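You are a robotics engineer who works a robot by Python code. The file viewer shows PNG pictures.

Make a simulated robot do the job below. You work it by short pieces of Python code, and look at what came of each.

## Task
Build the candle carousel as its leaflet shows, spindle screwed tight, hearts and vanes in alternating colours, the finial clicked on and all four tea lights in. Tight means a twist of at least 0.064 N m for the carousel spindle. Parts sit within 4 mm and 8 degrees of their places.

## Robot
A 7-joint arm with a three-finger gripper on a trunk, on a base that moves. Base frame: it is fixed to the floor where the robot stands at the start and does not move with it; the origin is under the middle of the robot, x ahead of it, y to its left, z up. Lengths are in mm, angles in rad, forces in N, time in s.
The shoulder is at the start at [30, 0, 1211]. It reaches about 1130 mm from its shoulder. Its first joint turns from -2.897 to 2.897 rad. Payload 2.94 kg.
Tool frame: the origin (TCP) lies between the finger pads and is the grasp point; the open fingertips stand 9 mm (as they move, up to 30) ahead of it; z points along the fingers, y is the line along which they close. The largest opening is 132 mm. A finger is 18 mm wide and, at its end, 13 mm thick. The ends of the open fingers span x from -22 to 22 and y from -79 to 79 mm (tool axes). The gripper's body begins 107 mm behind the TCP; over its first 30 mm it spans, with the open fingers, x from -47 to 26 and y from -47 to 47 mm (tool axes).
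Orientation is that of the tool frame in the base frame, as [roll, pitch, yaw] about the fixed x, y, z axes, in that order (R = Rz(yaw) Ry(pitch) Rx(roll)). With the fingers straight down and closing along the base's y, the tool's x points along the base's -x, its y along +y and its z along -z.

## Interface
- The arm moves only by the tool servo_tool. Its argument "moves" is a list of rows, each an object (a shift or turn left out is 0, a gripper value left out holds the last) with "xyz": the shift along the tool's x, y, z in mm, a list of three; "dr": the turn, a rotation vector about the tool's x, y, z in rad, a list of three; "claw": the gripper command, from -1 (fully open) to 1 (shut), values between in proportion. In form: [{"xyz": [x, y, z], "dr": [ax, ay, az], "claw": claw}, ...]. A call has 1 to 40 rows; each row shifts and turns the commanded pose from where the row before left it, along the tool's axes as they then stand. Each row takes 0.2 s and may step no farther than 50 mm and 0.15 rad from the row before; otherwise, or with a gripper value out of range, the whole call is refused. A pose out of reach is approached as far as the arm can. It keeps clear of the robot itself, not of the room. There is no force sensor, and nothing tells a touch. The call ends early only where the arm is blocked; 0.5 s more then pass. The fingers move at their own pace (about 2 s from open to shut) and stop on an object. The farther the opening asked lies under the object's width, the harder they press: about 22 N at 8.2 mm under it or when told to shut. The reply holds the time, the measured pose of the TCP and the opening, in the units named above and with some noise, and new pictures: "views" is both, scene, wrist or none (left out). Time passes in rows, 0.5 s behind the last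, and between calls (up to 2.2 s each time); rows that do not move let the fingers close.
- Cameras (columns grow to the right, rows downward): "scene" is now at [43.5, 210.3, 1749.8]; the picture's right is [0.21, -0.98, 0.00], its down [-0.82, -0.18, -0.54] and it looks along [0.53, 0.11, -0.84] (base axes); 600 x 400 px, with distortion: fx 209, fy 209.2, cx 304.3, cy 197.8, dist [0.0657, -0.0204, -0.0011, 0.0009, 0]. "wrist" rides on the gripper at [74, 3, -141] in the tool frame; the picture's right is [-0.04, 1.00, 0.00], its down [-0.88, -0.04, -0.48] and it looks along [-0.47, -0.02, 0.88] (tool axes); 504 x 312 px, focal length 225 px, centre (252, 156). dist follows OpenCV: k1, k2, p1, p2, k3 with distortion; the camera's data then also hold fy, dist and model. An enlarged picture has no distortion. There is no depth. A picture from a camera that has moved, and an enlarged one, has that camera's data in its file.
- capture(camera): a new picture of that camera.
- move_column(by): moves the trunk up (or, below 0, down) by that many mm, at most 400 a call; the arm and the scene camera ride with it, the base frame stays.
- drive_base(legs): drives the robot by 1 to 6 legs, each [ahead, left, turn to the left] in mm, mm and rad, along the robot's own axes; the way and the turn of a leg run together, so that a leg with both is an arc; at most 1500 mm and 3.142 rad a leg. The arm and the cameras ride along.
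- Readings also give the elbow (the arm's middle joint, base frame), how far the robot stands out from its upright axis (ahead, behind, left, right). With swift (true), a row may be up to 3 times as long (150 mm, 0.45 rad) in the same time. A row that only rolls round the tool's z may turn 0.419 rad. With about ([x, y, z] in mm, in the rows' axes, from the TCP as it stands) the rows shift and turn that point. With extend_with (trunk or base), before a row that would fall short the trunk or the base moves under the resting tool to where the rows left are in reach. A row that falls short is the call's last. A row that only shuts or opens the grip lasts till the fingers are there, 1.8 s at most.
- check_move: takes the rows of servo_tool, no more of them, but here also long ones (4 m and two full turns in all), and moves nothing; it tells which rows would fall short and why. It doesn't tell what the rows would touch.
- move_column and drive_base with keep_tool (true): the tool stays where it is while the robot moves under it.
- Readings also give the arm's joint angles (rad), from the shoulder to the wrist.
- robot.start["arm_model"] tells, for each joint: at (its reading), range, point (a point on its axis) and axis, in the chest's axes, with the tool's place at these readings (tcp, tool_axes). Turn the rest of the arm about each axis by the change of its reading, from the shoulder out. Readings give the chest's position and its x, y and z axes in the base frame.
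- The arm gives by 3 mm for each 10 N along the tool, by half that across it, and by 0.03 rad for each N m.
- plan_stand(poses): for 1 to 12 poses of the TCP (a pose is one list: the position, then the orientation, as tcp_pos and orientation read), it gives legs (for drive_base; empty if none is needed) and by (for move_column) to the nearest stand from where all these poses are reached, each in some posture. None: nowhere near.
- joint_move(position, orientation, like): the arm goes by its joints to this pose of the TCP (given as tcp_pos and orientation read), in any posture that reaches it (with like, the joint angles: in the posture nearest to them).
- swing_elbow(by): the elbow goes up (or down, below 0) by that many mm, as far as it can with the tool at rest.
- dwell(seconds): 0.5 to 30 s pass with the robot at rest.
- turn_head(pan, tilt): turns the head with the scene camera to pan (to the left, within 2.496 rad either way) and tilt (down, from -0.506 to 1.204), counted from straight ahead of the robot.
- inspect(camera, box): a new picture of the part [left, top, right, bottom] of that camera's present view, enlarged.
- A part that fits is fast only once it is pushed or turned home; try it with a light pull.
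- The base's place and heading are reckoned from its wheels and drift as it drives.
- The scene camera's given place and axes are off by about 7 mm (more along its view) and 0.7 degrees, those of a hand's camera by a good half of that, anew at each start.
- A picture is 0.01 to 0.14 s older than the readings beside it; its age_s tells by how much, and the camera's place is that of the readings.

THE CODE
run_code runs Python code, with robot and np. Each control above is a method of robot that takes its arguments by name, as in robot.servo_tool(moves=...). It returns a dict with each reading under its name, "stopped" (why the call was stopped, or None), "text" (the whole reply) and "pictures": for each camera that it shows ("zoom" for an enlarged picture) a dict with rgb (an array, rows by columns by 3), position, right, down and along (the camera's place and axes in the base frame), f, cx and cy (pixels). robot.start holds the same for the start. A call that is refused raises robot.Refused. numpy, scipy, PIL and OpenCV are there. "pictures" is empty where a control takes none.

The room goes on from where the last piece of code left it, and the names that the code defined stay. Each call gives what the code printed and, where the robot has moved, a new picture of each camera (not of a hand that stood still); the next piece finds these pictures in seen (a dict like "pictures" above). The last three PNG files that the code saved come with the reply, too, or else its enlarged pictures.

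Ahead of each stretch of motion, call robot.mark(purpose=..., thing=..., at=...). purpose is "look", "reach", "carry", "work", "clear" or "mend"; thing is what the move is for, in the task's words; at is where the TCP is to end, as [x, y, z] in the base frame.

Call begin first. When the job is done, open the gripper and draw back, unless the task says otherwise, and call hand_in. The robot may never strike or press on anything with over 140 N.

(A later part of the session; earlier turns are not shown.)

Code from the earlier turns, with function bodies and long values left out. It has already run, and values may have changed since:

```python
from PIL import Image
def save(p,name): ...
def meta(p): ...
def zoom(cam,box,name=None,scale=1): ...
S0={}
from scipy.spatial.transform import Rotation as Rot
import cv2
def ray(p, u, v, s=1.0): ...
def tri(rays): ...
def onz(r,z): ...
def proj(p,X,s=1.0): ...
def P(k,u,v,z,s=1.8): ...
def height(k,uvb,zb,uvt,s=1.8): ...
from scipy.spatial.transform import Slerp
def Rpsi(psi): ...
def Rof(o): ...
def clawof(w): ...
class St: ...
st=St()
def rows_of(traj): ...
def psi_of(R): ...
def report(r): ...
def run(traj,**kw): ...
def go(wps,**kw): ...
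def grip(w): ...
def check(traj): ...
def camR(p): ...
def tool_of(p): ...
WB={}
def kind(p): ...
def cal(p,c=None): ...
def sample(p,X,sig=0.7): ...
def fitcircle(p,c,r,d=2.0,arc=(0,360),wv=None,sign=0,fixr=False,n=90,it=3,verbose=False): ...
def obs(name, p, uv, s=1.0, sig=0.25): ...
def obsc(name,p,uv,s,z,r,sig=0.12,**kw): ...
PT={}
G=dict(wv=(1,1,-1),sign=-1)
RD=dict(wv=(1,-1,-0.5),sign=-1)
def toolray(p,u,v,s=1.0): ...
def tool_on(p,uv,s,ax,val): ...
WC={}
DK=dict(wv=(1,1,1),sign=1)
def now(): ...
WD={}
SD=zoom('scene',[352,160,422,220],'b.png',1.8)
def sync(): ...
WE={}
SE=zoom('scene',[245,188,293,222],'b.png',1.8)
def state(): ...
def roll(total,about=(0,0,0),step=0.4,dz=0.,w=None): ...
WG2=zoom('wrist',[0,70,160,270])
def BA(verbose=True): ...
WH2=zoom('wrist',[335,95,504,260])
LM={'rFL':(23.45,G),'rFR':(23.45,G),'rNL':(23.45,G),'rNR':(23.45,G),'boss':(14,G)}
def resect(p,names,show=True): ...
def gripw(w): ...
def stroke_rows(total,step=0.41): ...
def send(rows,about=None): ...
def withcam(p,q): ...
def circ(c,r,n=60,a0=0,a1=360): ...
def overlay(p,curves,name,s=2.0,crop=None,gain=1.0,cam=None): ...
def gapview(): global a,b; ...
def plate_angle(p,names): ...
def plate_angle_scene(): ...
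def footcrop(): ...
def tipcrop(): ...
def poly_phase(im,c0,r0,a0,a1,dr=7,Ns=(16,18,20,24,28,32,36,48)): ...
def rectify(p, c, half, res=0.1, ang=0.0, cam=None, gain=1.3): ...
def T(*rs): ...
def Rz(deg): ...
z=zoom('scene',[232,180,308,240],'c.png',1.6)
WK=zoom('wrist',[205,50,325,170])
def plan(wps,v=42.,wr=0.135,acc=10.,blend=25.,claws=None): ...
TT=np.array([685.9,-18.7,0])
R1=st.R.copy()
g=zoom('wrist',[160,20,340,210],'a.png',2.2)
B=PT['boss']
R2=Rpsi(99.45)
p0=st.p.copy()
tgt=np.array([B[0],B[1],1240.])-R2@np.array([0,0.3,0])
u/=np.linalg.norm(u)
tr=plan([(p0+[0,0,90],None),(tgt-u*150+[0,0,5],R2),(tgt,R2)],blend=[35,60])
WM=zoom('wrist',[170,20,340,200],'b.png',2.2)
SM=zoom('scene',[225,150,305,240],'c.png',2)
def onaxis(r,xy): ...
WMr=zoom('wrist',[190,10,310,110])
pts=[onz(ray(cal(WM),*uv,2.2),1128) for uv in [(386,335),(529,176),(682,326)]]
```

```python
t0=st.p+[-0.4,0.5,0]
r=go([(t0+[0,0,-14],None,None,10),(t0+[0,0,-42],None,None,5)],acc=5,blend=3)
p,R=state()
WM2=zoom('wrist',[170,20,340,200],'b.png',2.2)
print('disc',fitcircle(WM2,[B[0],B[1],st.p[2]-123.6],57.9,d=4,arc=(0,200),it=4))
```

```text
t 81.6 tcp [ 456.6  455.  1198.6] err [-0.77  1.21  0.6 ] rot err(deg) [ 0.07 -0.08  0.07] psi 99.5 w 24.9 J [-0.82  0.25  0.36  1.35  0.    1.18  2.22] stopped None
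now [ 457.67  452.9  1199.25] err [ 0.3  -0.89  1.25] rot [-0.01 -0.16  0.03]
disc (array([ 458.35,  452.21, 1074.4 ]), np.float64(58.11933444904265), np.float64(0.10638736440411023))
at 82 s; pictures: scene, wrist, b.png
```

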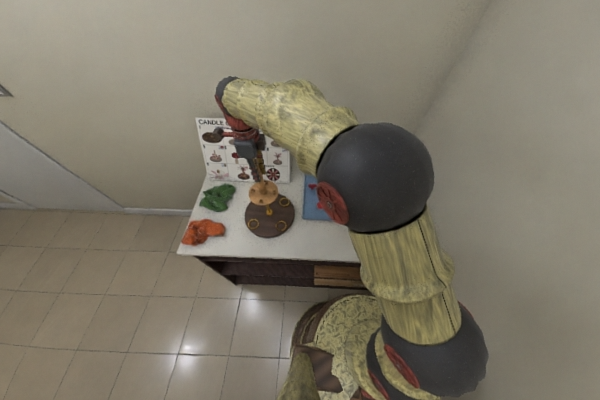

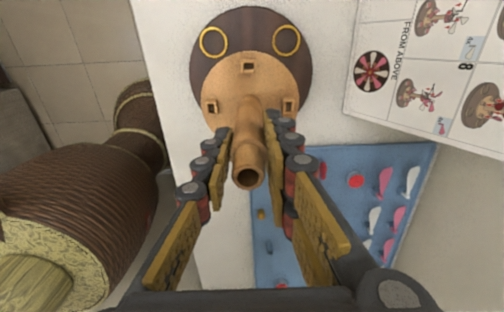

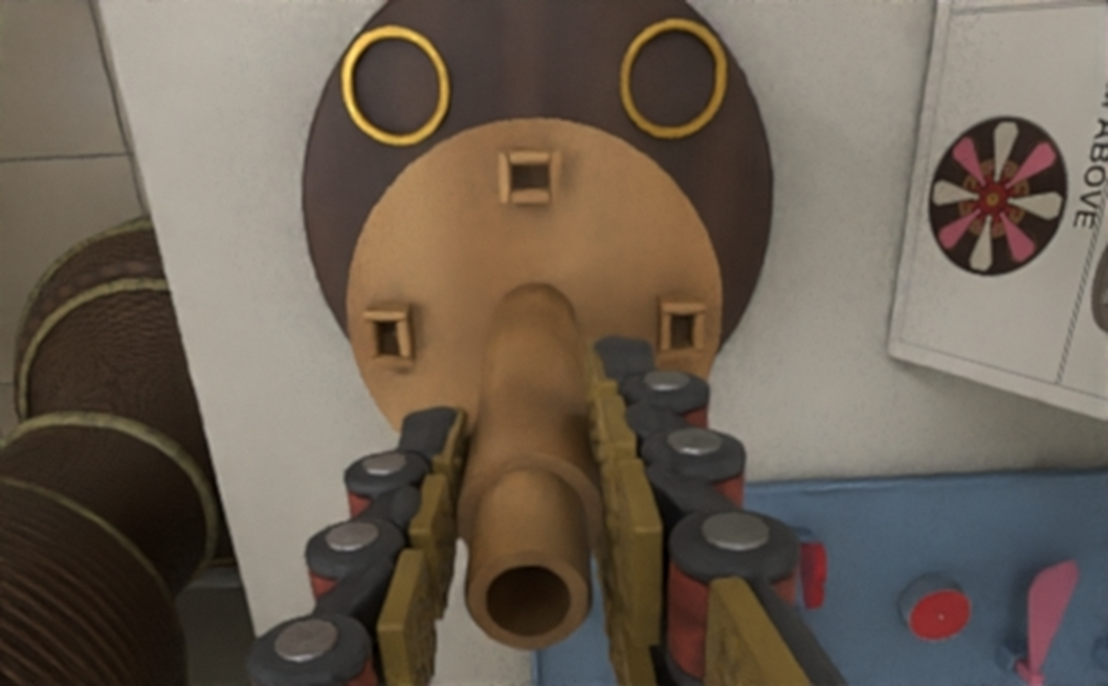

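```python
t0=st.p.copy(); t0[2]=1041.0
r=go([(t0+[0,0,12],None,None,18),(t0,None,None,6)],acc=6,blend=3)
p,R=state()
WN=zoom('wrist',[160,0,350,200],'a.png',2.2); SN=zoom('scene',[232,180,308,240],'b.png',1.8)
q=resect(WN,['rFL','rNL'])
print('disc',fitcircle(WN,[B[0],B[1],918],57.9,d=4,arc=(0,200),it=4)); print(plate_angle_scene())
```

```text
t 84.5 tcp [ 457.6  455.  1041.7] err [0.23 1.21 0.7 ] rot err(deg) [-0.07  0.08  0.02] psi 99.5 w 24.9 J [-0.81  0.34  0.5   1.41  0.    0.89  2.22] stopped None
now [ 459.25  453.01 1042.1 ] err [ 1.89 -0.77  1.1 ] rot [-0.01  0.08  0.08]
resect [ 458.08  453.25 1041.89] vs given [-1.18  0.24 -0.21] res 0.7
disc (array([459.42, 453.31, 918.  ]), np.float64(58.027461480315395), np.float64(0.09929413629611972))
[ 2.71 -0.2  -2.71]
at 85 s; pictures: scene, wrist, a.png, b.png
```

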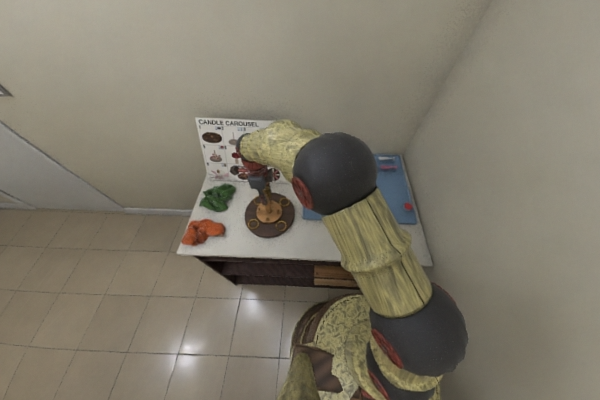

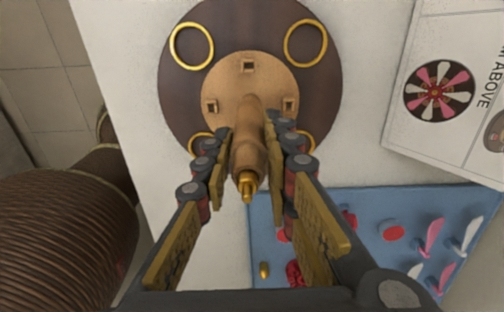

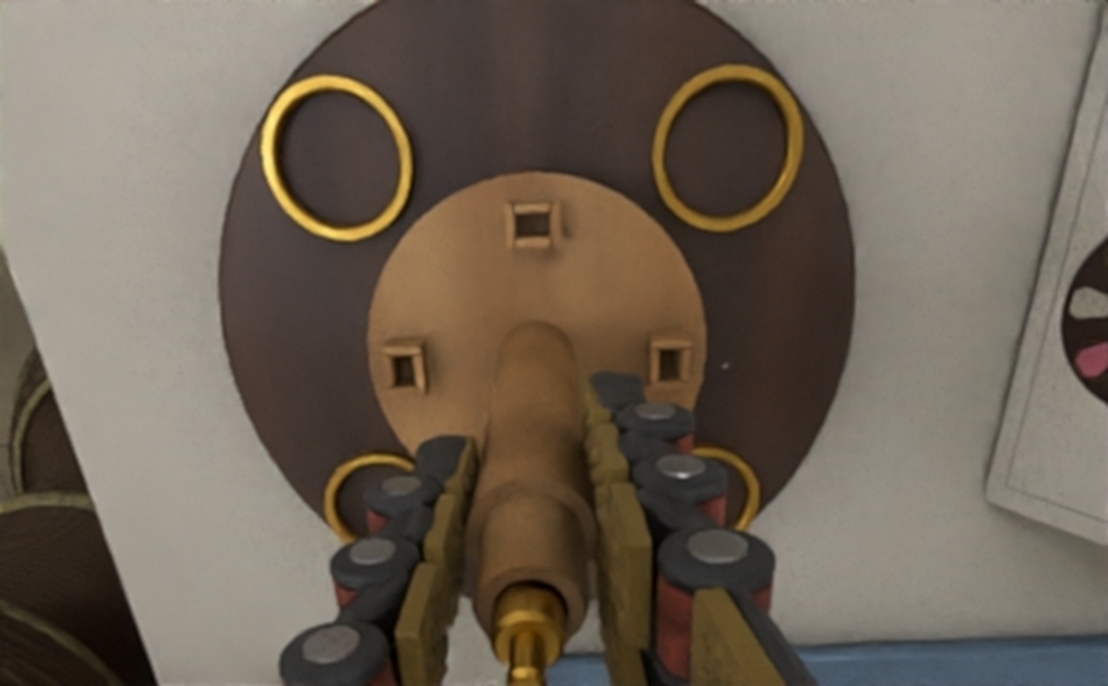

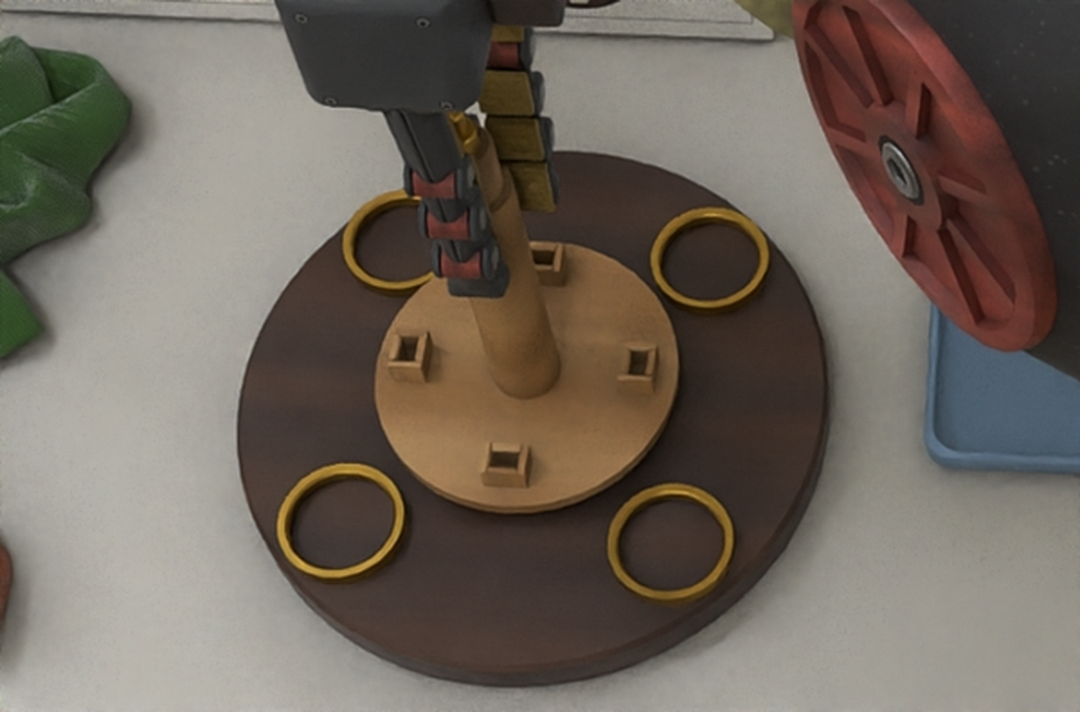

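```python
TA=9.4; F=np.array([np.cos(np.radians(TA)),np.sin(np.radians(TA)),0]); Lf=np.array([-F[1],F[0],0]); Z=np.array([0,0,1.])
def planeview(p,c,ex,ey,hx,hy,res=0.1,cam=None,gain=1.3,grid=0):
    tx=(np.arange(int(2*hx/res))+0.5)*res-hx; ty=(np.arange(int(2*hy/res))+0.5)*res-hy
    X=np.array(c,float)+tx[None,:,None]*ex-ty[:,None,None]*ey
    uv=proj(cal(p) if cam is None else withcam(p,cam),X).astype(np.float32)
    im=np.clip(cv2.remap(np.asarray(p['rgb']),uv[...,0],uv[...,1],cv2.INTER_CUBIC).astype(float)*gain,0,255).astype(np.uint8)
    if grid:
        for g in np.arange(-200,200,grid):
            i=int(round((g+hx)/res)); j=int(round((g+hy)/res)); col=(255,255,0) if g==0 else (200,255,200)
            if 0<=i<im.shape[1]: im[::3,i]=col
            if 0<=j<im.shape[0]: im[j,::3]=col
    return im
print(T((S0['h'],(181,294),1.8),(WB['mid'],(614,283),2)),T((S0['h'],(414,302),1.8),(WB['mid'],(488,294),2)),T((S0['h'],(647,310),1.8),(WB['mid'],(362,305),2)))
print(T((S0['h'],(99,300),1.8),(WB['mid'],(658,265),2)),T((S0['h'],(262,305),1.8),(WB['mid'],(570,268),2)))
print('holder',T((S0['h'],(137,418),1.8),(WB['mid'],(628,199),2)),T((S0['h'],(213,420),1.8),(WB['mid'],(591,201),2)),T((S0['h'],(136,393),1.8),(WB['mid'],(632,209),2)))
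```

```text
(array([623.54, 284.97, 945.91]), [0.73, 0.73]) (array([639.3 , 229.37, 937.9 ]), [0.95, 0.95]) (array([650.41, 172.51, 935.55]), [0.54, 0.54])
(array([631.77, 306.08, 925.83]), [0.16, 0.16]) (array([648.97, 266.59, 911.34]), [0.43, 0.43])
holder (array([618.37, 292.76, 896.74]), [0.13, 0.13]) (array([630.57, 275.19, 884.1 ]), [0.23, 0.23]) (array([632.31, 295.52, 887.4 ]), [0.08, 0.08])
at 85 s; pictures: none, as the robot has not moved
```

```python
ZT=886.
for uv in [(137,418),(213,420),(364,426),(440,428),(591,434),(668,436),(821,442),(896,444)]:
    X=onz(ray(cal(S0['h']),*uv,1.8),ZT); print(X,X@F,X@Lf)
c=np.array([646,200,897.])
ims=[planeview(p,c,-Lf,F,110,22,0.2,grid=10) for p in [S0['h'],WH2,WC['hub'],WG2,WB['mid']]]
Image.fromarray(np.vstack(ims)).save('a.png'); print(c@F,c@Lf)
```

```text
[625.7  294.01 886.  ] 665.3157662629181 187.86803441119653
[629.15 274.83 886.  ] 665.5858017668127 168.3838270919065
[635.37 236.65 886.  ] 665.4932625424925 129.6984594991079
[638.82 217.5  886.  ] 665.7629909632539 110.2465828266104
[645.03 179.4  886.  ] 665.6704077251633 71.64394704176371
[648.52 160.04 886.  ] 665.9515282396611 51.968515658930606
[654.83 121.52 886.  ] 665.882271255564 12.93721472730911
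[658.21 102.69 886.  ] 666.1396934836114 -6.194553918203457
669.9908088464266 91.80586071330589
at 85 s; pictures: a.png
```

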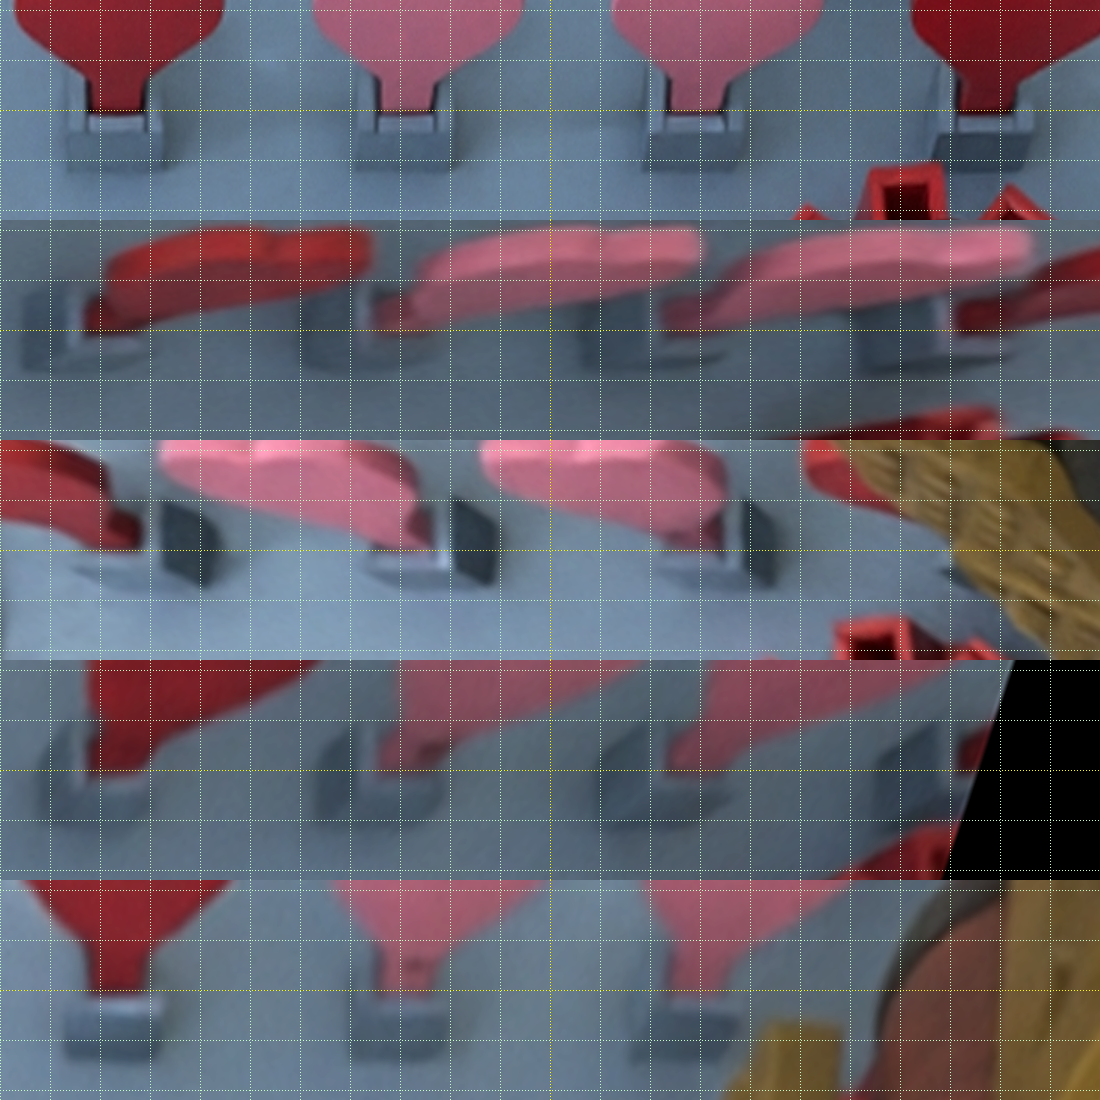

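```python
c=F*669.4+Lf*149+Z*915
ims=[planeview(p,c,-Lf,Z,56,35,0.1,grid=10) for p in [S0['h'],WB['mid']]]
Image.fromarray(np.vstack(ims)).save('a.png')
Image.fromarray(np.vstack([planeview(p,[685.9,-18.7,902.6],np.array([np.sin(np.radians(114.85)),-np.cos(np.radians(114.85)),0]),np.array([np.cos(np.radians(114.85)),np.sin(np.radians(114.85)),0]),56,56,0.1,grid=0)[40:660] for p in [g]])).save('b.png')
```

```text
at 85 s; pictures: a.png, b.png
```

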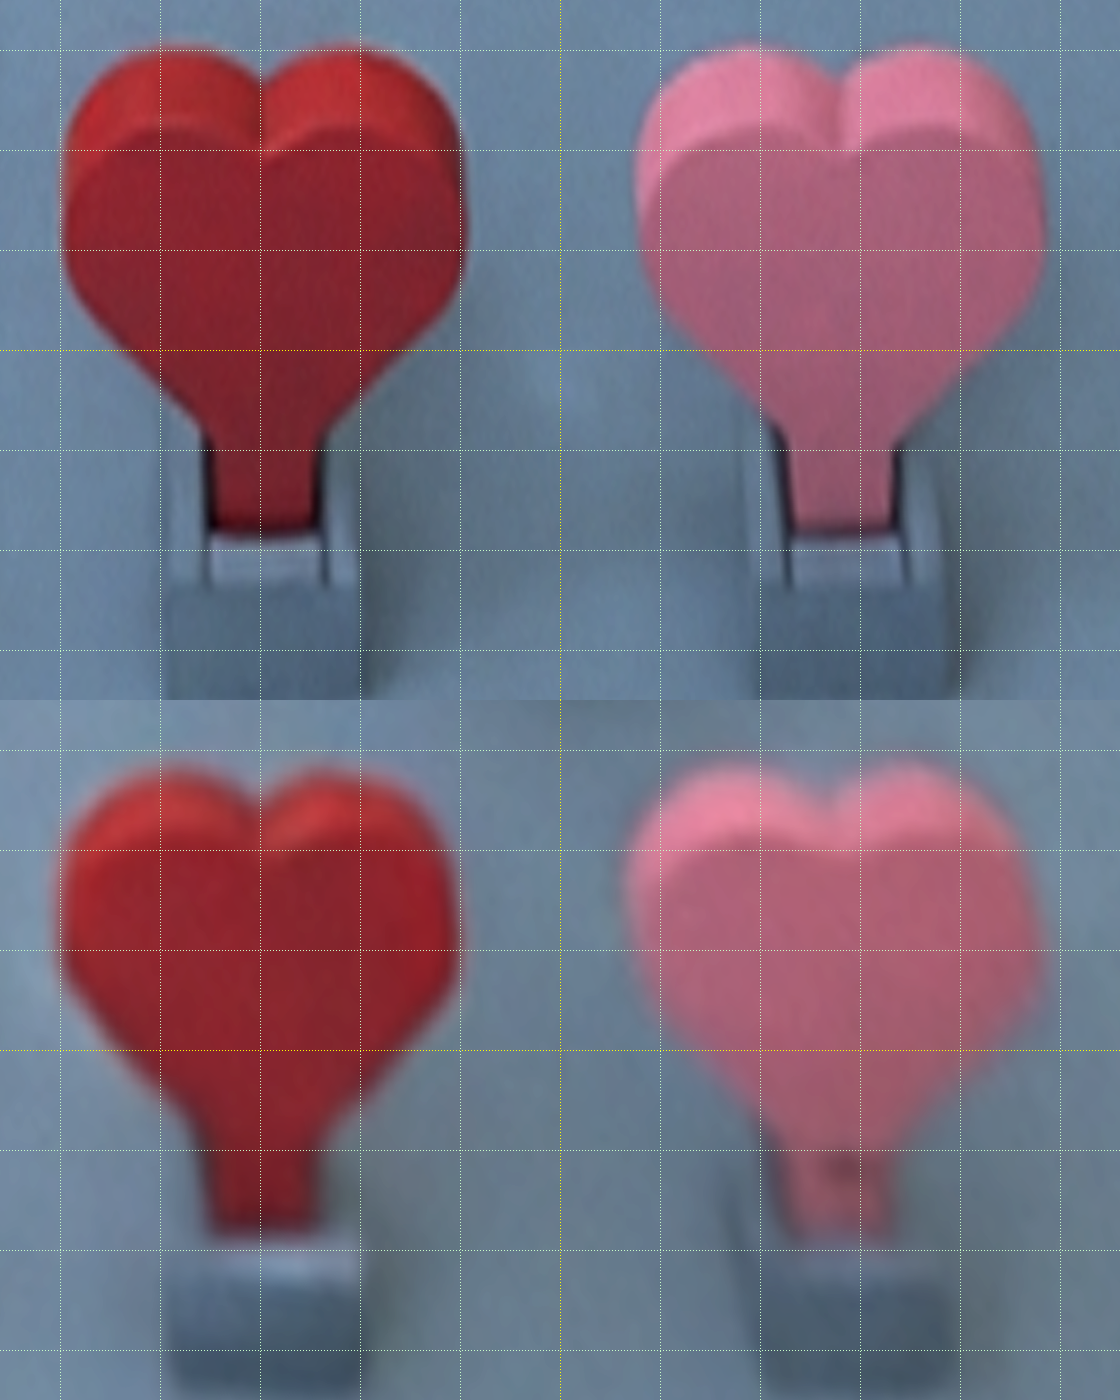

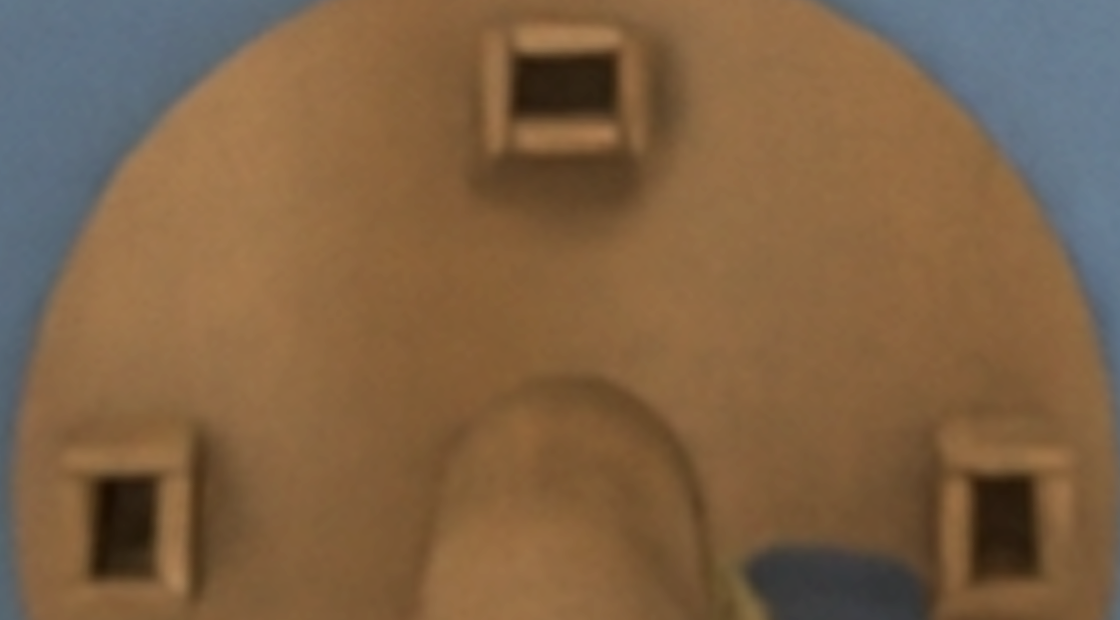

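```python
for nm,uv in [('j3',(686,210)),('j3 out',(752,222)),('j2',(716,305)),('j2 out',(794,325)),('j1',(760,445)),('j1 out',(858,468)),('tip in',(576,148)),('tip out',(674,150)),('pad1 rear',(580,212)),('pad2 front',(588,232)),('pad2 rear',(592,300)),('pad3 front',(598,335)),('pad3 rear',(606,436))]:
    print(nm,tool_on(WD['g'],uv,2.2,0,22))
for nm,uv in [('s j3',(388,328)),('s j3 out',(330,342)),('s j2',(350,442)),('s j2 out',(281,462)),('s j1',(296,602)),('s j1 out',(210,622)),('s tip in',(504,245)),('s tip out',(410,255))]:
    print(nm,tool_on(WD['g'],uv,2.2,0,9))
# side view of the hand from the scene camera, on the tool's planes
P_,R_=tool_of(WD['g'])
im1=planeview(SD,P_+R_@np.array([0,28,-70]),R_[:,0],-R_[:,2],110,110,0.25,grid=20)
P_,R_=tool_of(WE['b'])
im2=planeview(SE,P_+R_@np.array([-22,0,0]),R_[:,1],-R_[:,2],40,40,0.25/2.75,grid=10)
Image.fromarray(np.hstack([im1,im2[:880]])).save('a.png')
```

```text
j3 [22.   17.52  0.64]
j3 out [22.   24.43 -4.17]
j2 [ 22.    18.17 -26.12]
j2 out [ 22.    24.81 -31.37]
j1 [ 22.    18.81 -52.92]
j1 out [ 22.    25.59 -56.9 ]
tip in [22.    5.16 26.19]
tip out [22.   17.86 23.37]
pad1 rear [22.    5.42  1.57]
pad2 front [22.    6.24 -4.99]
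pad2 rear [ 22.     6.32 -23.64]
pad3 front [ 22.     6.72 -31.7 ]
pad3 rear [ 22.     6.92 -50.51]
s j3 [  9.   -18.07   0.32]
s j3 out [  9.   -24.5   -2.91]
s j2 [  9.   -18.64 -26.84]
s j2 out [  9.   -24.97 -30.26]
s j1 [  9.   -19.25 -53.28]
s j1 out [  9.   -25.87 -55.53]
s tip in [ 9.   -5.24 25.85]
s tip out [  9.  -17.9  23.7]
at 85 s; pictures: a.png
```

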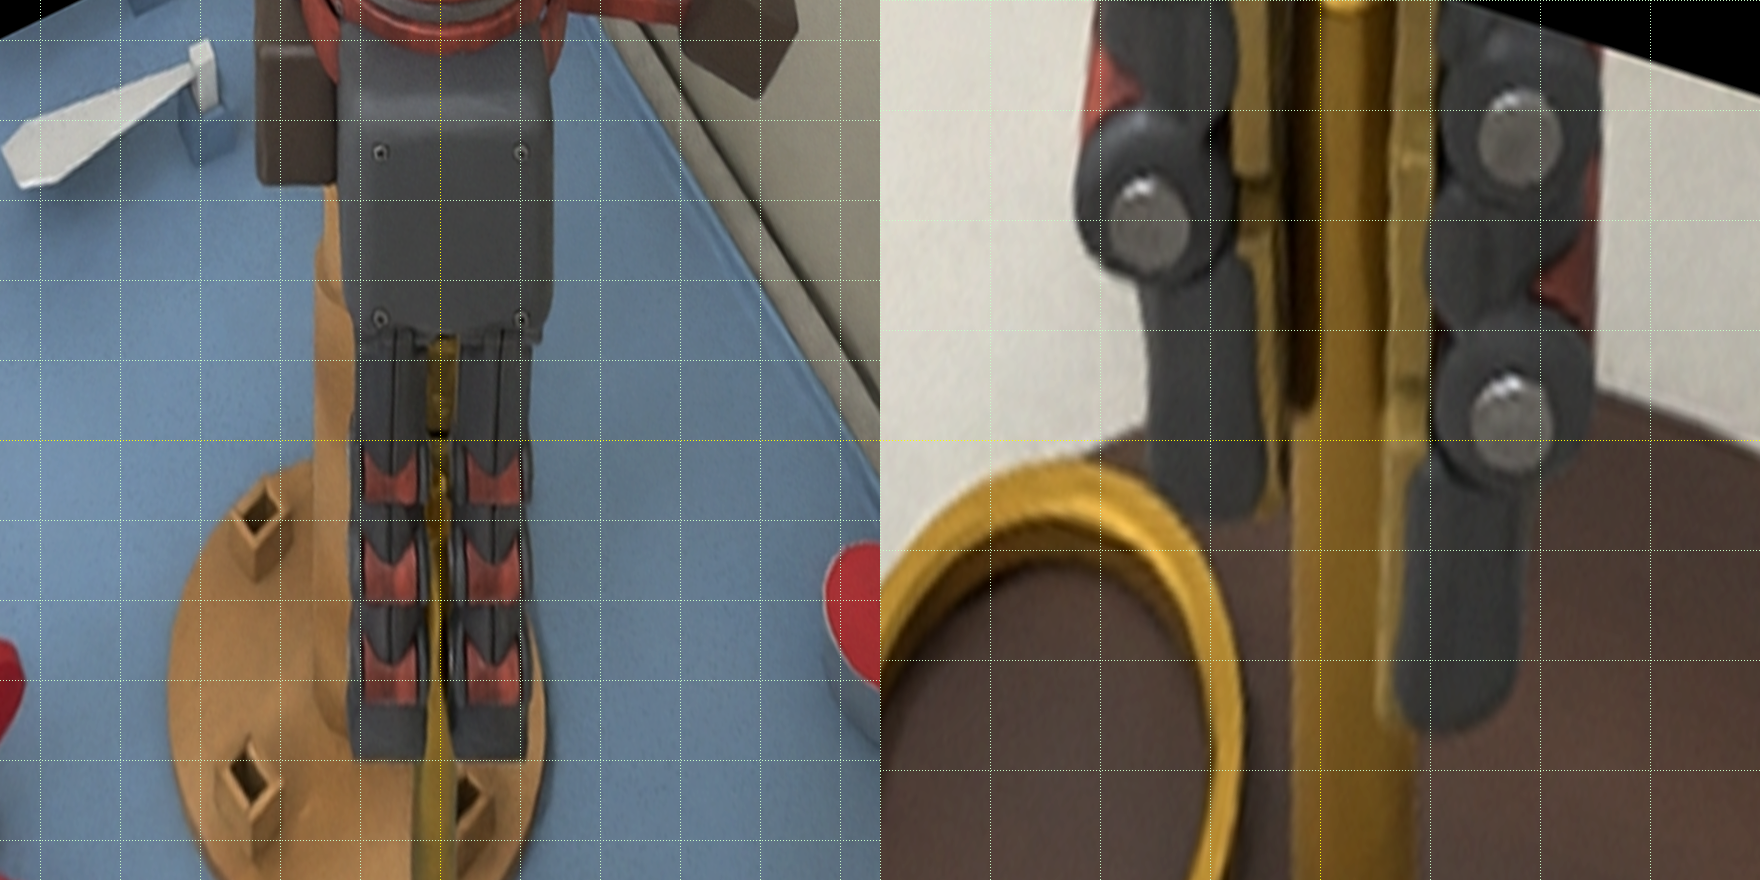

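```python
def Rt(psi,th): return Rpsi(psi)@Rot.from_euler('y',-th,degrees=True).as_matrix()
HL=[178.4,120.2,61.9,3.5]; HF=[672.4,672.6,672.8,673.0]
def heart_pose(i,psi):
    R=Rt(psi,20); H=F*HF[i]+Lf*HL[i]+Z*928.5
    return H-R@np.array([0,0,17.]),R
hp,hR=heart_pose(0,99.6)
robot.mark(purpose='clear',thing='turntable',at=(st.p-st.R[:,0]*60+[0,0,5]).tolist())
gripw(52)
p0=st.p.copy()
tr=plan([(p0-st.R[:,0]*75+[0,0,5],None,None,20),(hp+[0,0,62],hR,26),(hp+[0,0,32],hR,None,14)],blend=[25,25])
print(len(tr)); check(tr)
robot.mark(purpose='reach',thing='red heart',at=hp.tolist())
r=run(tr); p,R=state()
def heart_outline(c,n,t=3.):
    # c: stem's bottom centre, n: unit normal; returns front and back outlines
    e=np.cross(Z,n); a=np.radians(np.linspace(-45,131.8,25))
    half=[(0,0),(5,0),(5,21)]+[(8+12*np.cos(x),39.5+12*np.sin(x)) for x in a]
    pts=np.array(half+[(-x,y) for x,y in half[::-1]])
    return [c+s*t*n+pts[:,:1]*e+pts[:,1:]*Z for s in (-1,1)]
WO=zoom('wrist',[190,60,320,200]); 
overlay(WO,heart_outline(F*HF[0]+Lf*HL[0]+Z*886,F),'a.png',s=2.2)
SO=zoom('scene',[232,170,330,240],'b.png',1.8)
```

```text
t 85.5 tcp [ 457.2  454.8 1041.9] err [-0.17  1.01  0.9 ] rot err(deg) [-0.09  0.19  0.02] psi 99.5 w 52.1 J [-0.81  0.34  0.5   1.41  0.    0.89  2.22] stopped None
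15
every row is in reach
t 88.9 tcp [633.4 293.5 977.5] err [0.14 1.94 1.03] rot err(deg) [ 0.02 -0.08  0.24] psi 99.8 w 25.9 J [-0.58  0.62  0.45  1.18 -0.37  1.06  2.19] stopped None
now [633.71 292.01 976.24] err [ 0.44  0.45 -0.23] rot [ 0.01 -0.08  0.11]
at 89 s; pictures: scene, wrist, a.png, b.png
```

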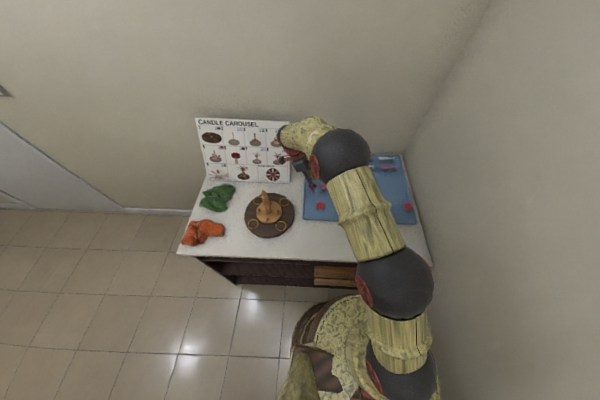

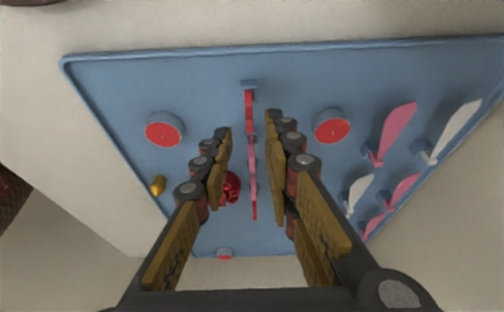

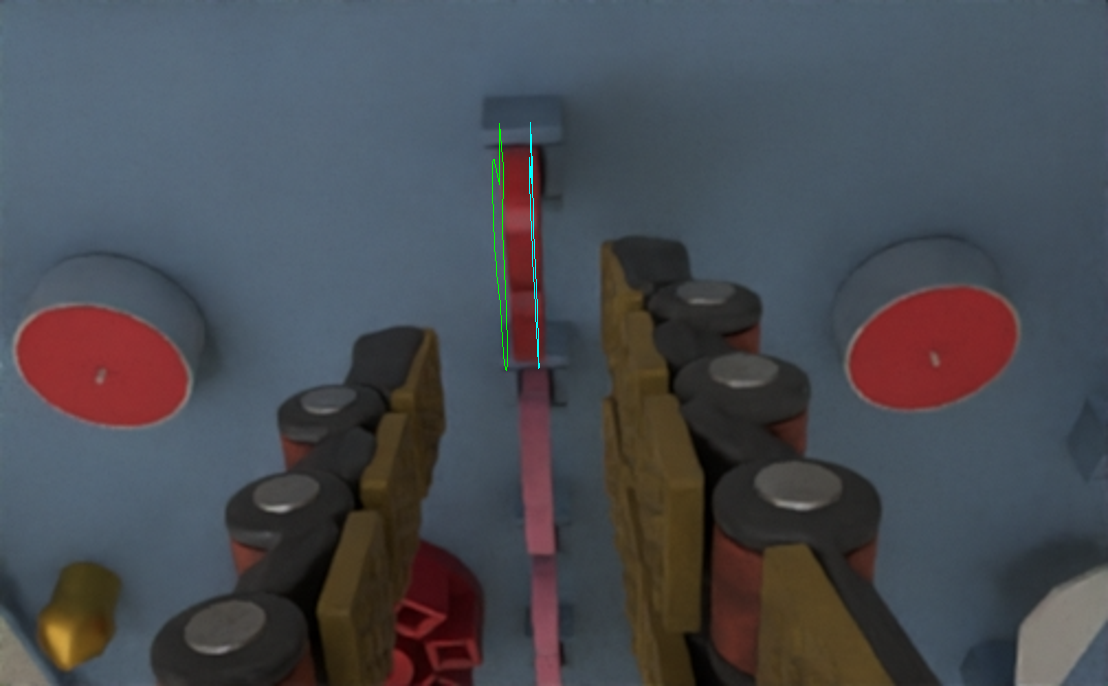

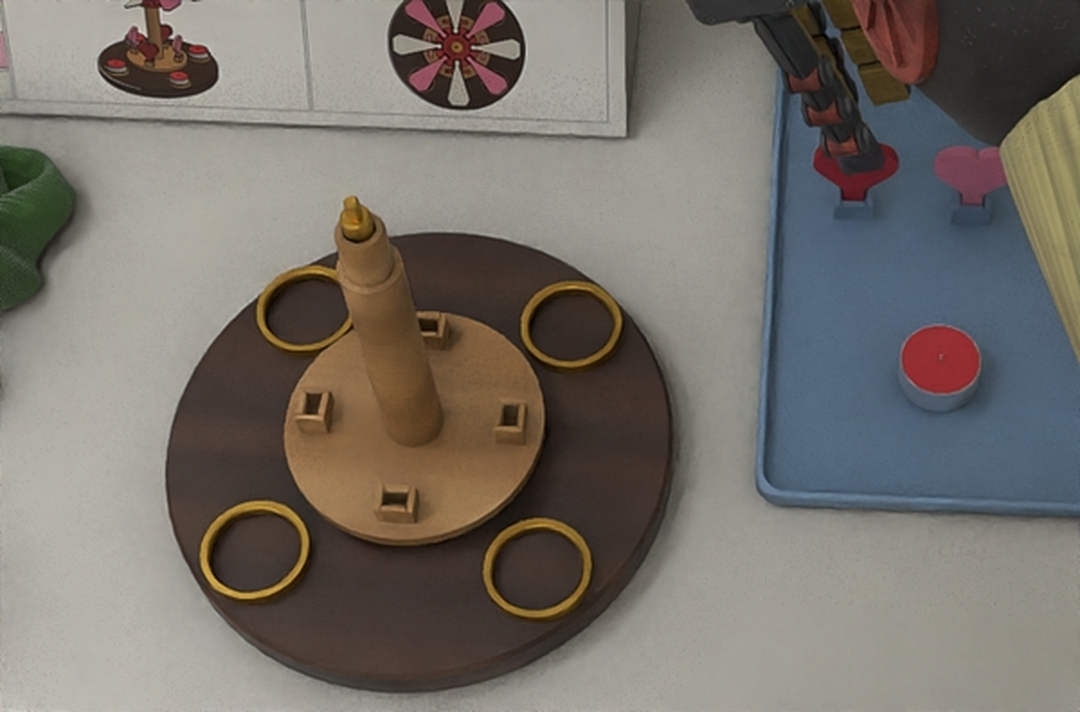

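```python
LM.update({'tNL':(18,RD),'tFL':(18,RD),'tM':(18,RD),'tR':(18,RD)})
q=resect(zoom('wrist',[130,90,370,170]),['tNL','tFL']); print(st.p)
def rect_pts(c,ang,a,b):
    # a along direction ang, b across
    u=np.array([np.cos(np.radians(ang)),np.sin(np.radians(ang)),0]); v=np.array([-u[1],u[0],0])
    return np.array([c+sa*a/2*u+sb*b/2*v for sa,sb in [(1,1),(1,-1),(-1,-1),(-1,1),(1,1)]])
def uvec(a): return np.array([np.cos(np.radians(a)),np.sin(np.radians(a)),0])
AX=np.array([PT['boss'][0],PT['boss'][1],0])
print([fitcircle(SO,PT[k],23.45,d=3,**G)[0]-PT[k] for k in ['rNL','rNR','rFR']])
for uv in [(313,404),(397,497),(511,414)]:
    d=onz(ray(cal(SO),*uv,1.8),929.5)-AX; print(np.hypot(*d[:2]),np.degrees(np.arctan2(d[1],d[0])))
hp=hp+F*0.9
tr=plan([(hp,hR,None,12)],acc=6); tr.append((hp,hR,0.)); r=run(tr)
WP=zoom('wrist',[205,75,295,185]); p,R=state()
overlay(WP,heart_outline(F*(HF[0]+0.9)+Lf*HL[0]+Z*886,F),'a.png',s=2.2)
SP=zoom('scene',[295,170,340,204],'b.png',1.6)
```

```text
resect [633.22 291.35 977.36] vs given [-0.48 -0.66  1.12] res 0.1
[633.26 291.56 976.47]
[array([-0.07,  0.17,  0.  ]), array([-0.17,  0.12,  0.  ]), array([0.02, 0.13, 0.  ])]
43.68240297413993 98.66464082923295
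43.4179179271288 -170.83396918367384
44.55655925156307 -81.25551150122365
t 91.3 tcp [633.6 293.3 943. ] err [-0.55  1.6  -1.47] rot err(deg) [-0.08  0.13  0.16] psi 99.8 w 6.1 J [-0.58  0.67  0.47  1.16 -0.38  1.02  2.2 ] stopped None
now [635.64 291.51 943.81] err [ 1.49 -0.19 -0.67] rot [-0.1   0.11  0.15]
at 91 s; pictures: scene, wrist, a.png, b.png
```

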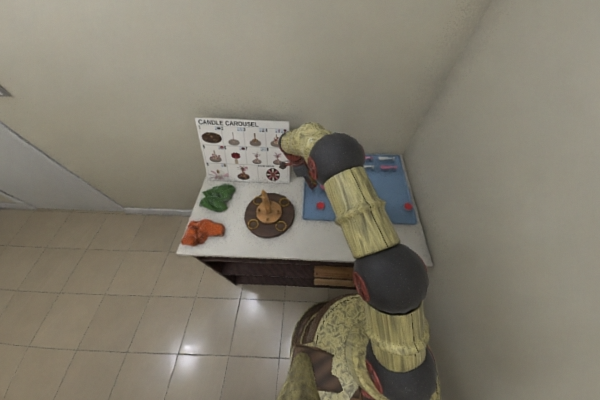

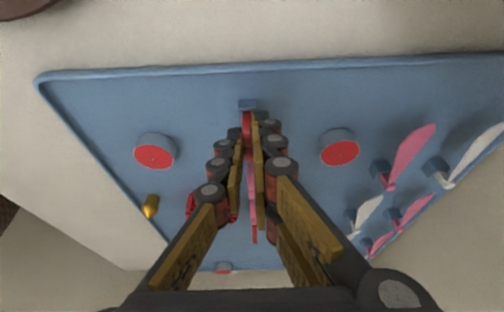

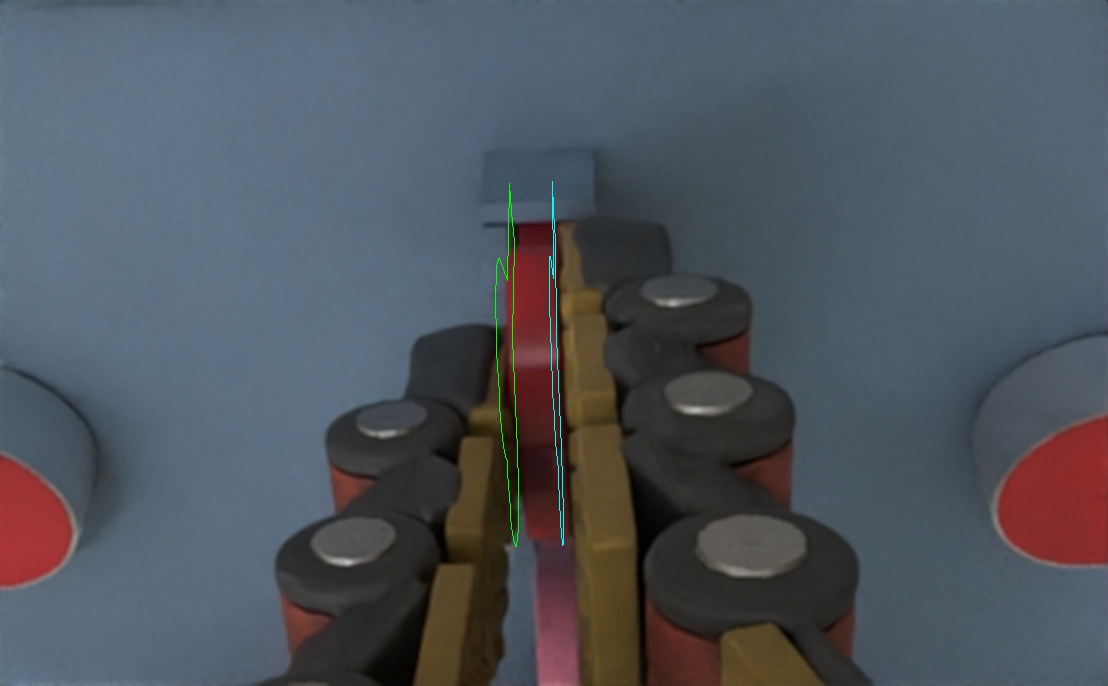

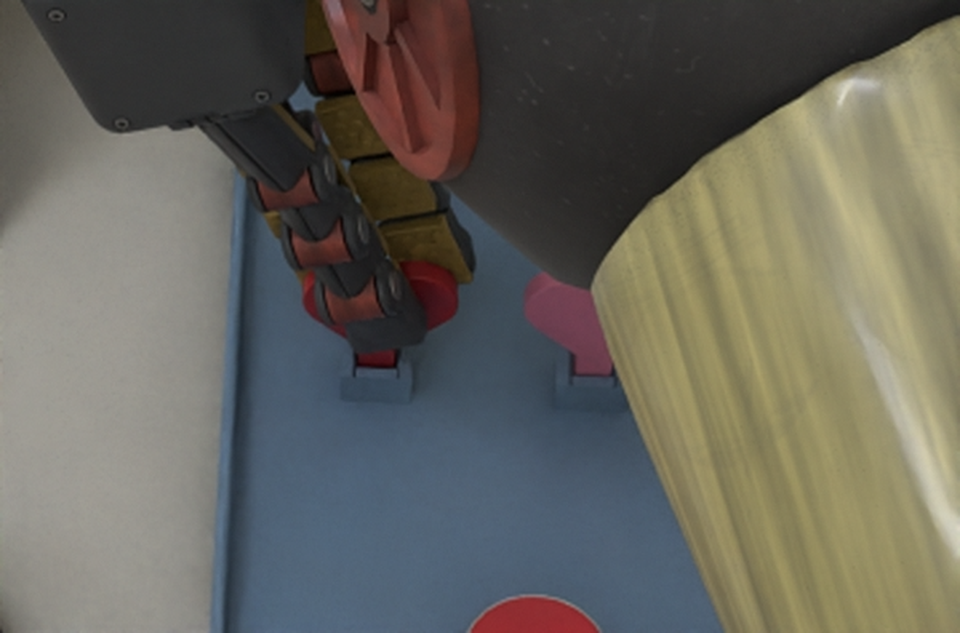

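```python
TTA=8.8; ZS=929.5
stem_t=np.array([14.54,0,56.9])
def socket_pose(k,h,dr=0.):
    a=TTA+90*k; R=Rt(a+90,20); S=AX+(44+dr)*uvec(a)+Z*(ZS+h)
    return S-R@stem_t,R
sp,sR=socket_pose(0,7)
robot.mark(purpose='carry',thing='red heart',at=socket_pose(0,-11.5)[0].tolist())
p0=st.p.copy()
tr=plan([(p0+[0,0,60],None,None,20),(socket_pose(0,25,55)[0],sR),(sp,sR,None,14)],blend=[28,25])
print(len(tr)); check(tr); r=run(tr); p,R=state()
def heartview(k,sbox=None):
    global WQ,SQ,qQ
    WQ=zoom('wrist',[215,72,281,122]); SQ=zoom('scene',sbox or [245,188,293,222])
    a=TTA+90*k; S=AX+44*uvec(a)+Z*ZS
    P_,R_=tool_of(WQ); c=P_+R_@stem_t
    overlay(WQ,[rect_pts(S,a,12,16),rect_pts(S,a,6.6,10.6),rect_pts(c,a,6,10)],'a.png',s=2.2)
    c=st.p+st.R@stem_t
    overlay(SQ,[rect_pts(S,a,12,16),rect_pts(S,a,6.6,10.6)]+heart_outline(c,uvec(a)),'b.png',s=2)
heartview(0)
WQ2=zoom('wrist',[130,0,400,170],'c.png',2)
```

```text
17
every row is in reach
t 95.1 tcp [498.4 466.6 995. ] err [-2.26  0.8   0.06] rot err(deg) [ 0.11  0.04 -0.03] psi 98.8 w 6.1 J [-0.89  0.65  0.42  1.12 -0.28  1.19  2.44] stopped None
now [500.59 466.87 993.98] err [-0.06  1.08 -0.96] rot [ 0.12 -0.02  0.03]
at 95 s; pictures: scene, wrist, a.png, b.png, c.png
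```

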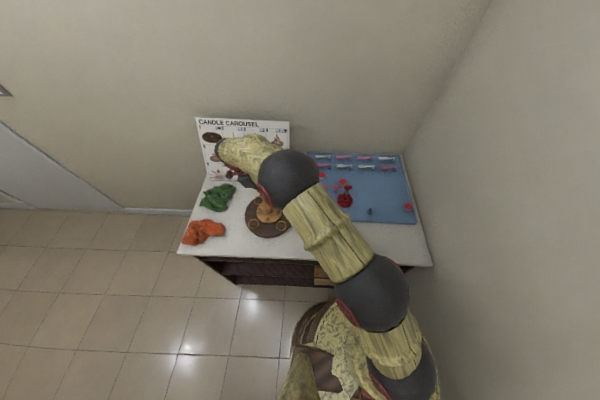

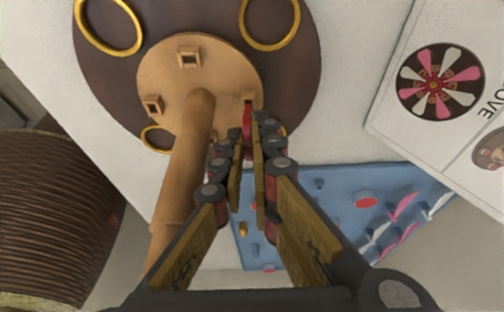

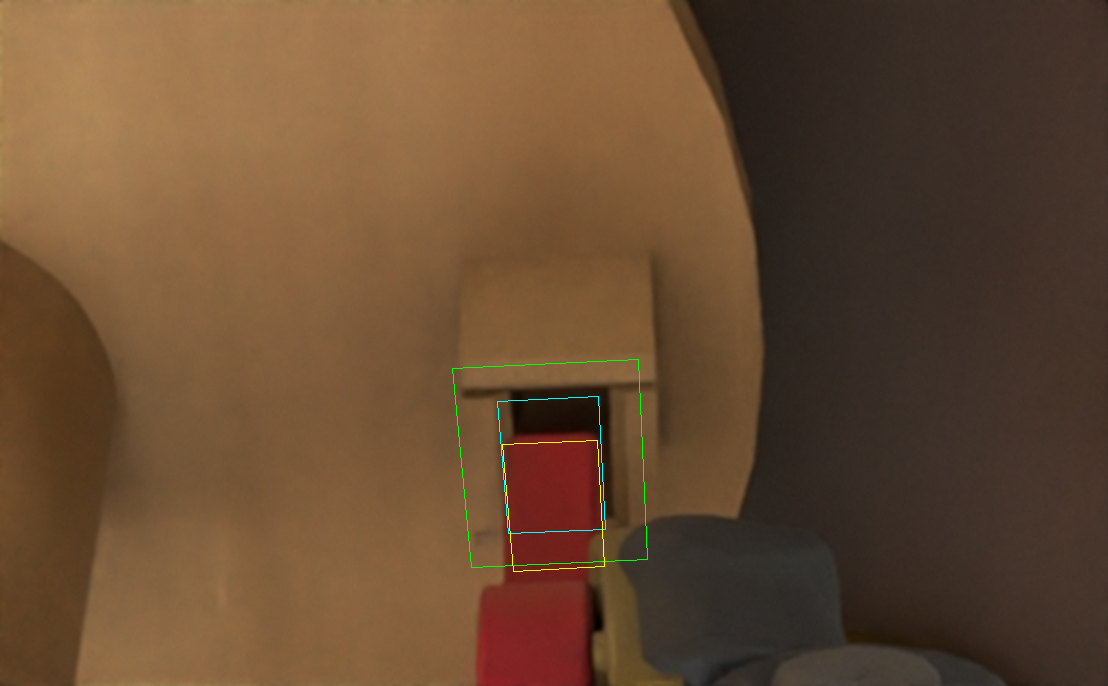

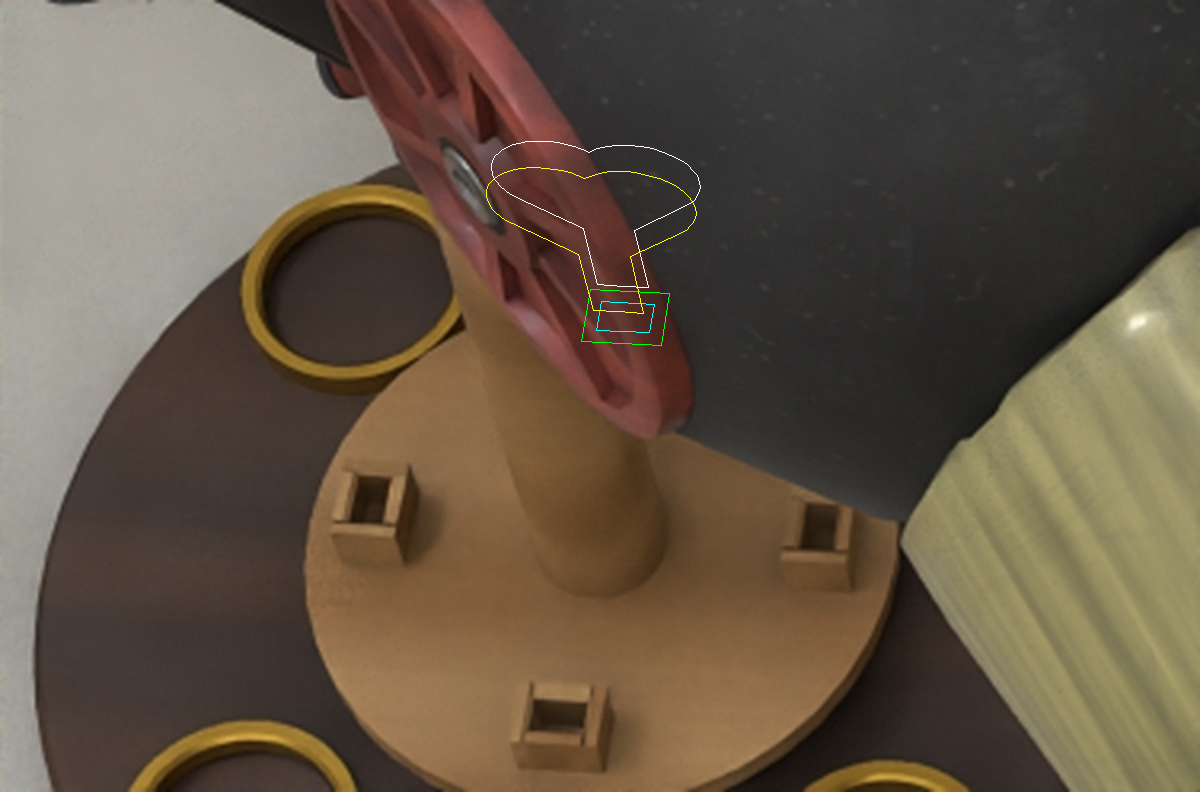

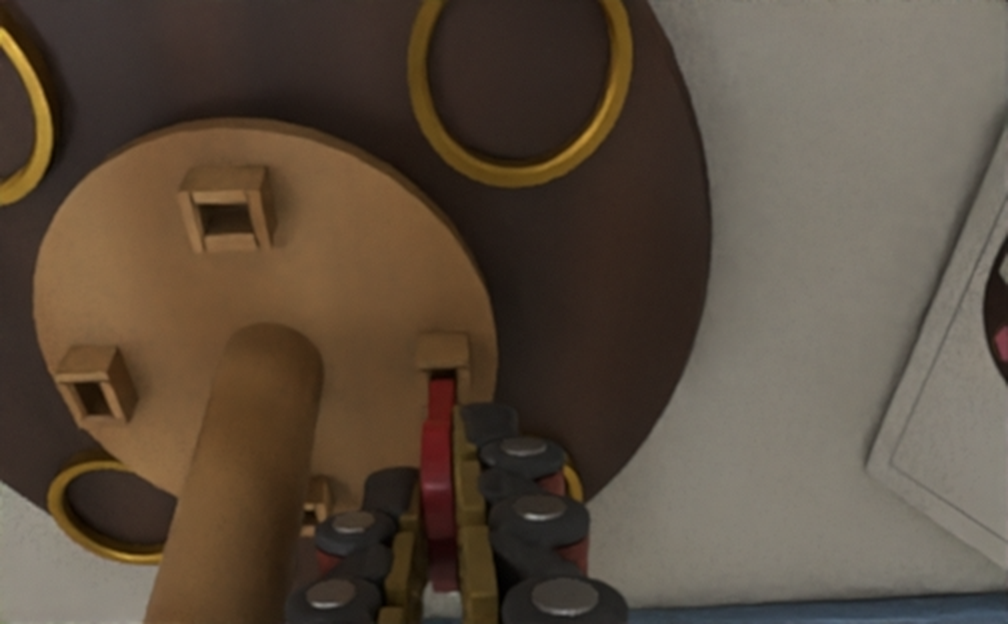

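```python
a0=TTA; t0=st.p+uvec(a0)*0.7-uvec(a0+90)*0.2
r=go([(t0+[0,0,-3],None,None,3),(t0+[0,0,-20.5],None,None,4)],acc=3,blend=1)
p,R=state(); heartview(0)
WQ2=zoom('wrist',[130,0,400,170],'c.png',2)
q=resect(WQ2,['rFL','rNL']); print(st.p)
```

```text
t 96.6 tcp [500.6 466.5 977.1] err [-0.78  0.79  2.66] rot err(deg) [ 0.11  0.04 -0.03] psi 98.8 w 6.1 J [-0.88  0.67  0.43  1.11 -0.28  1.17  2.44] stopped None
now [501.25 465.33 975.83] err [-0.13 -0.38  1.39] rot [0.04 0.04 0.07]
resect [501.46 464.97 975.4 ] vs given [ 0.21 -0.36 -0.43] res 0.5
[501.38 465.71 974.44]
at 97 s; pictures: scene, wrist, a.png, b.png, c.png
```

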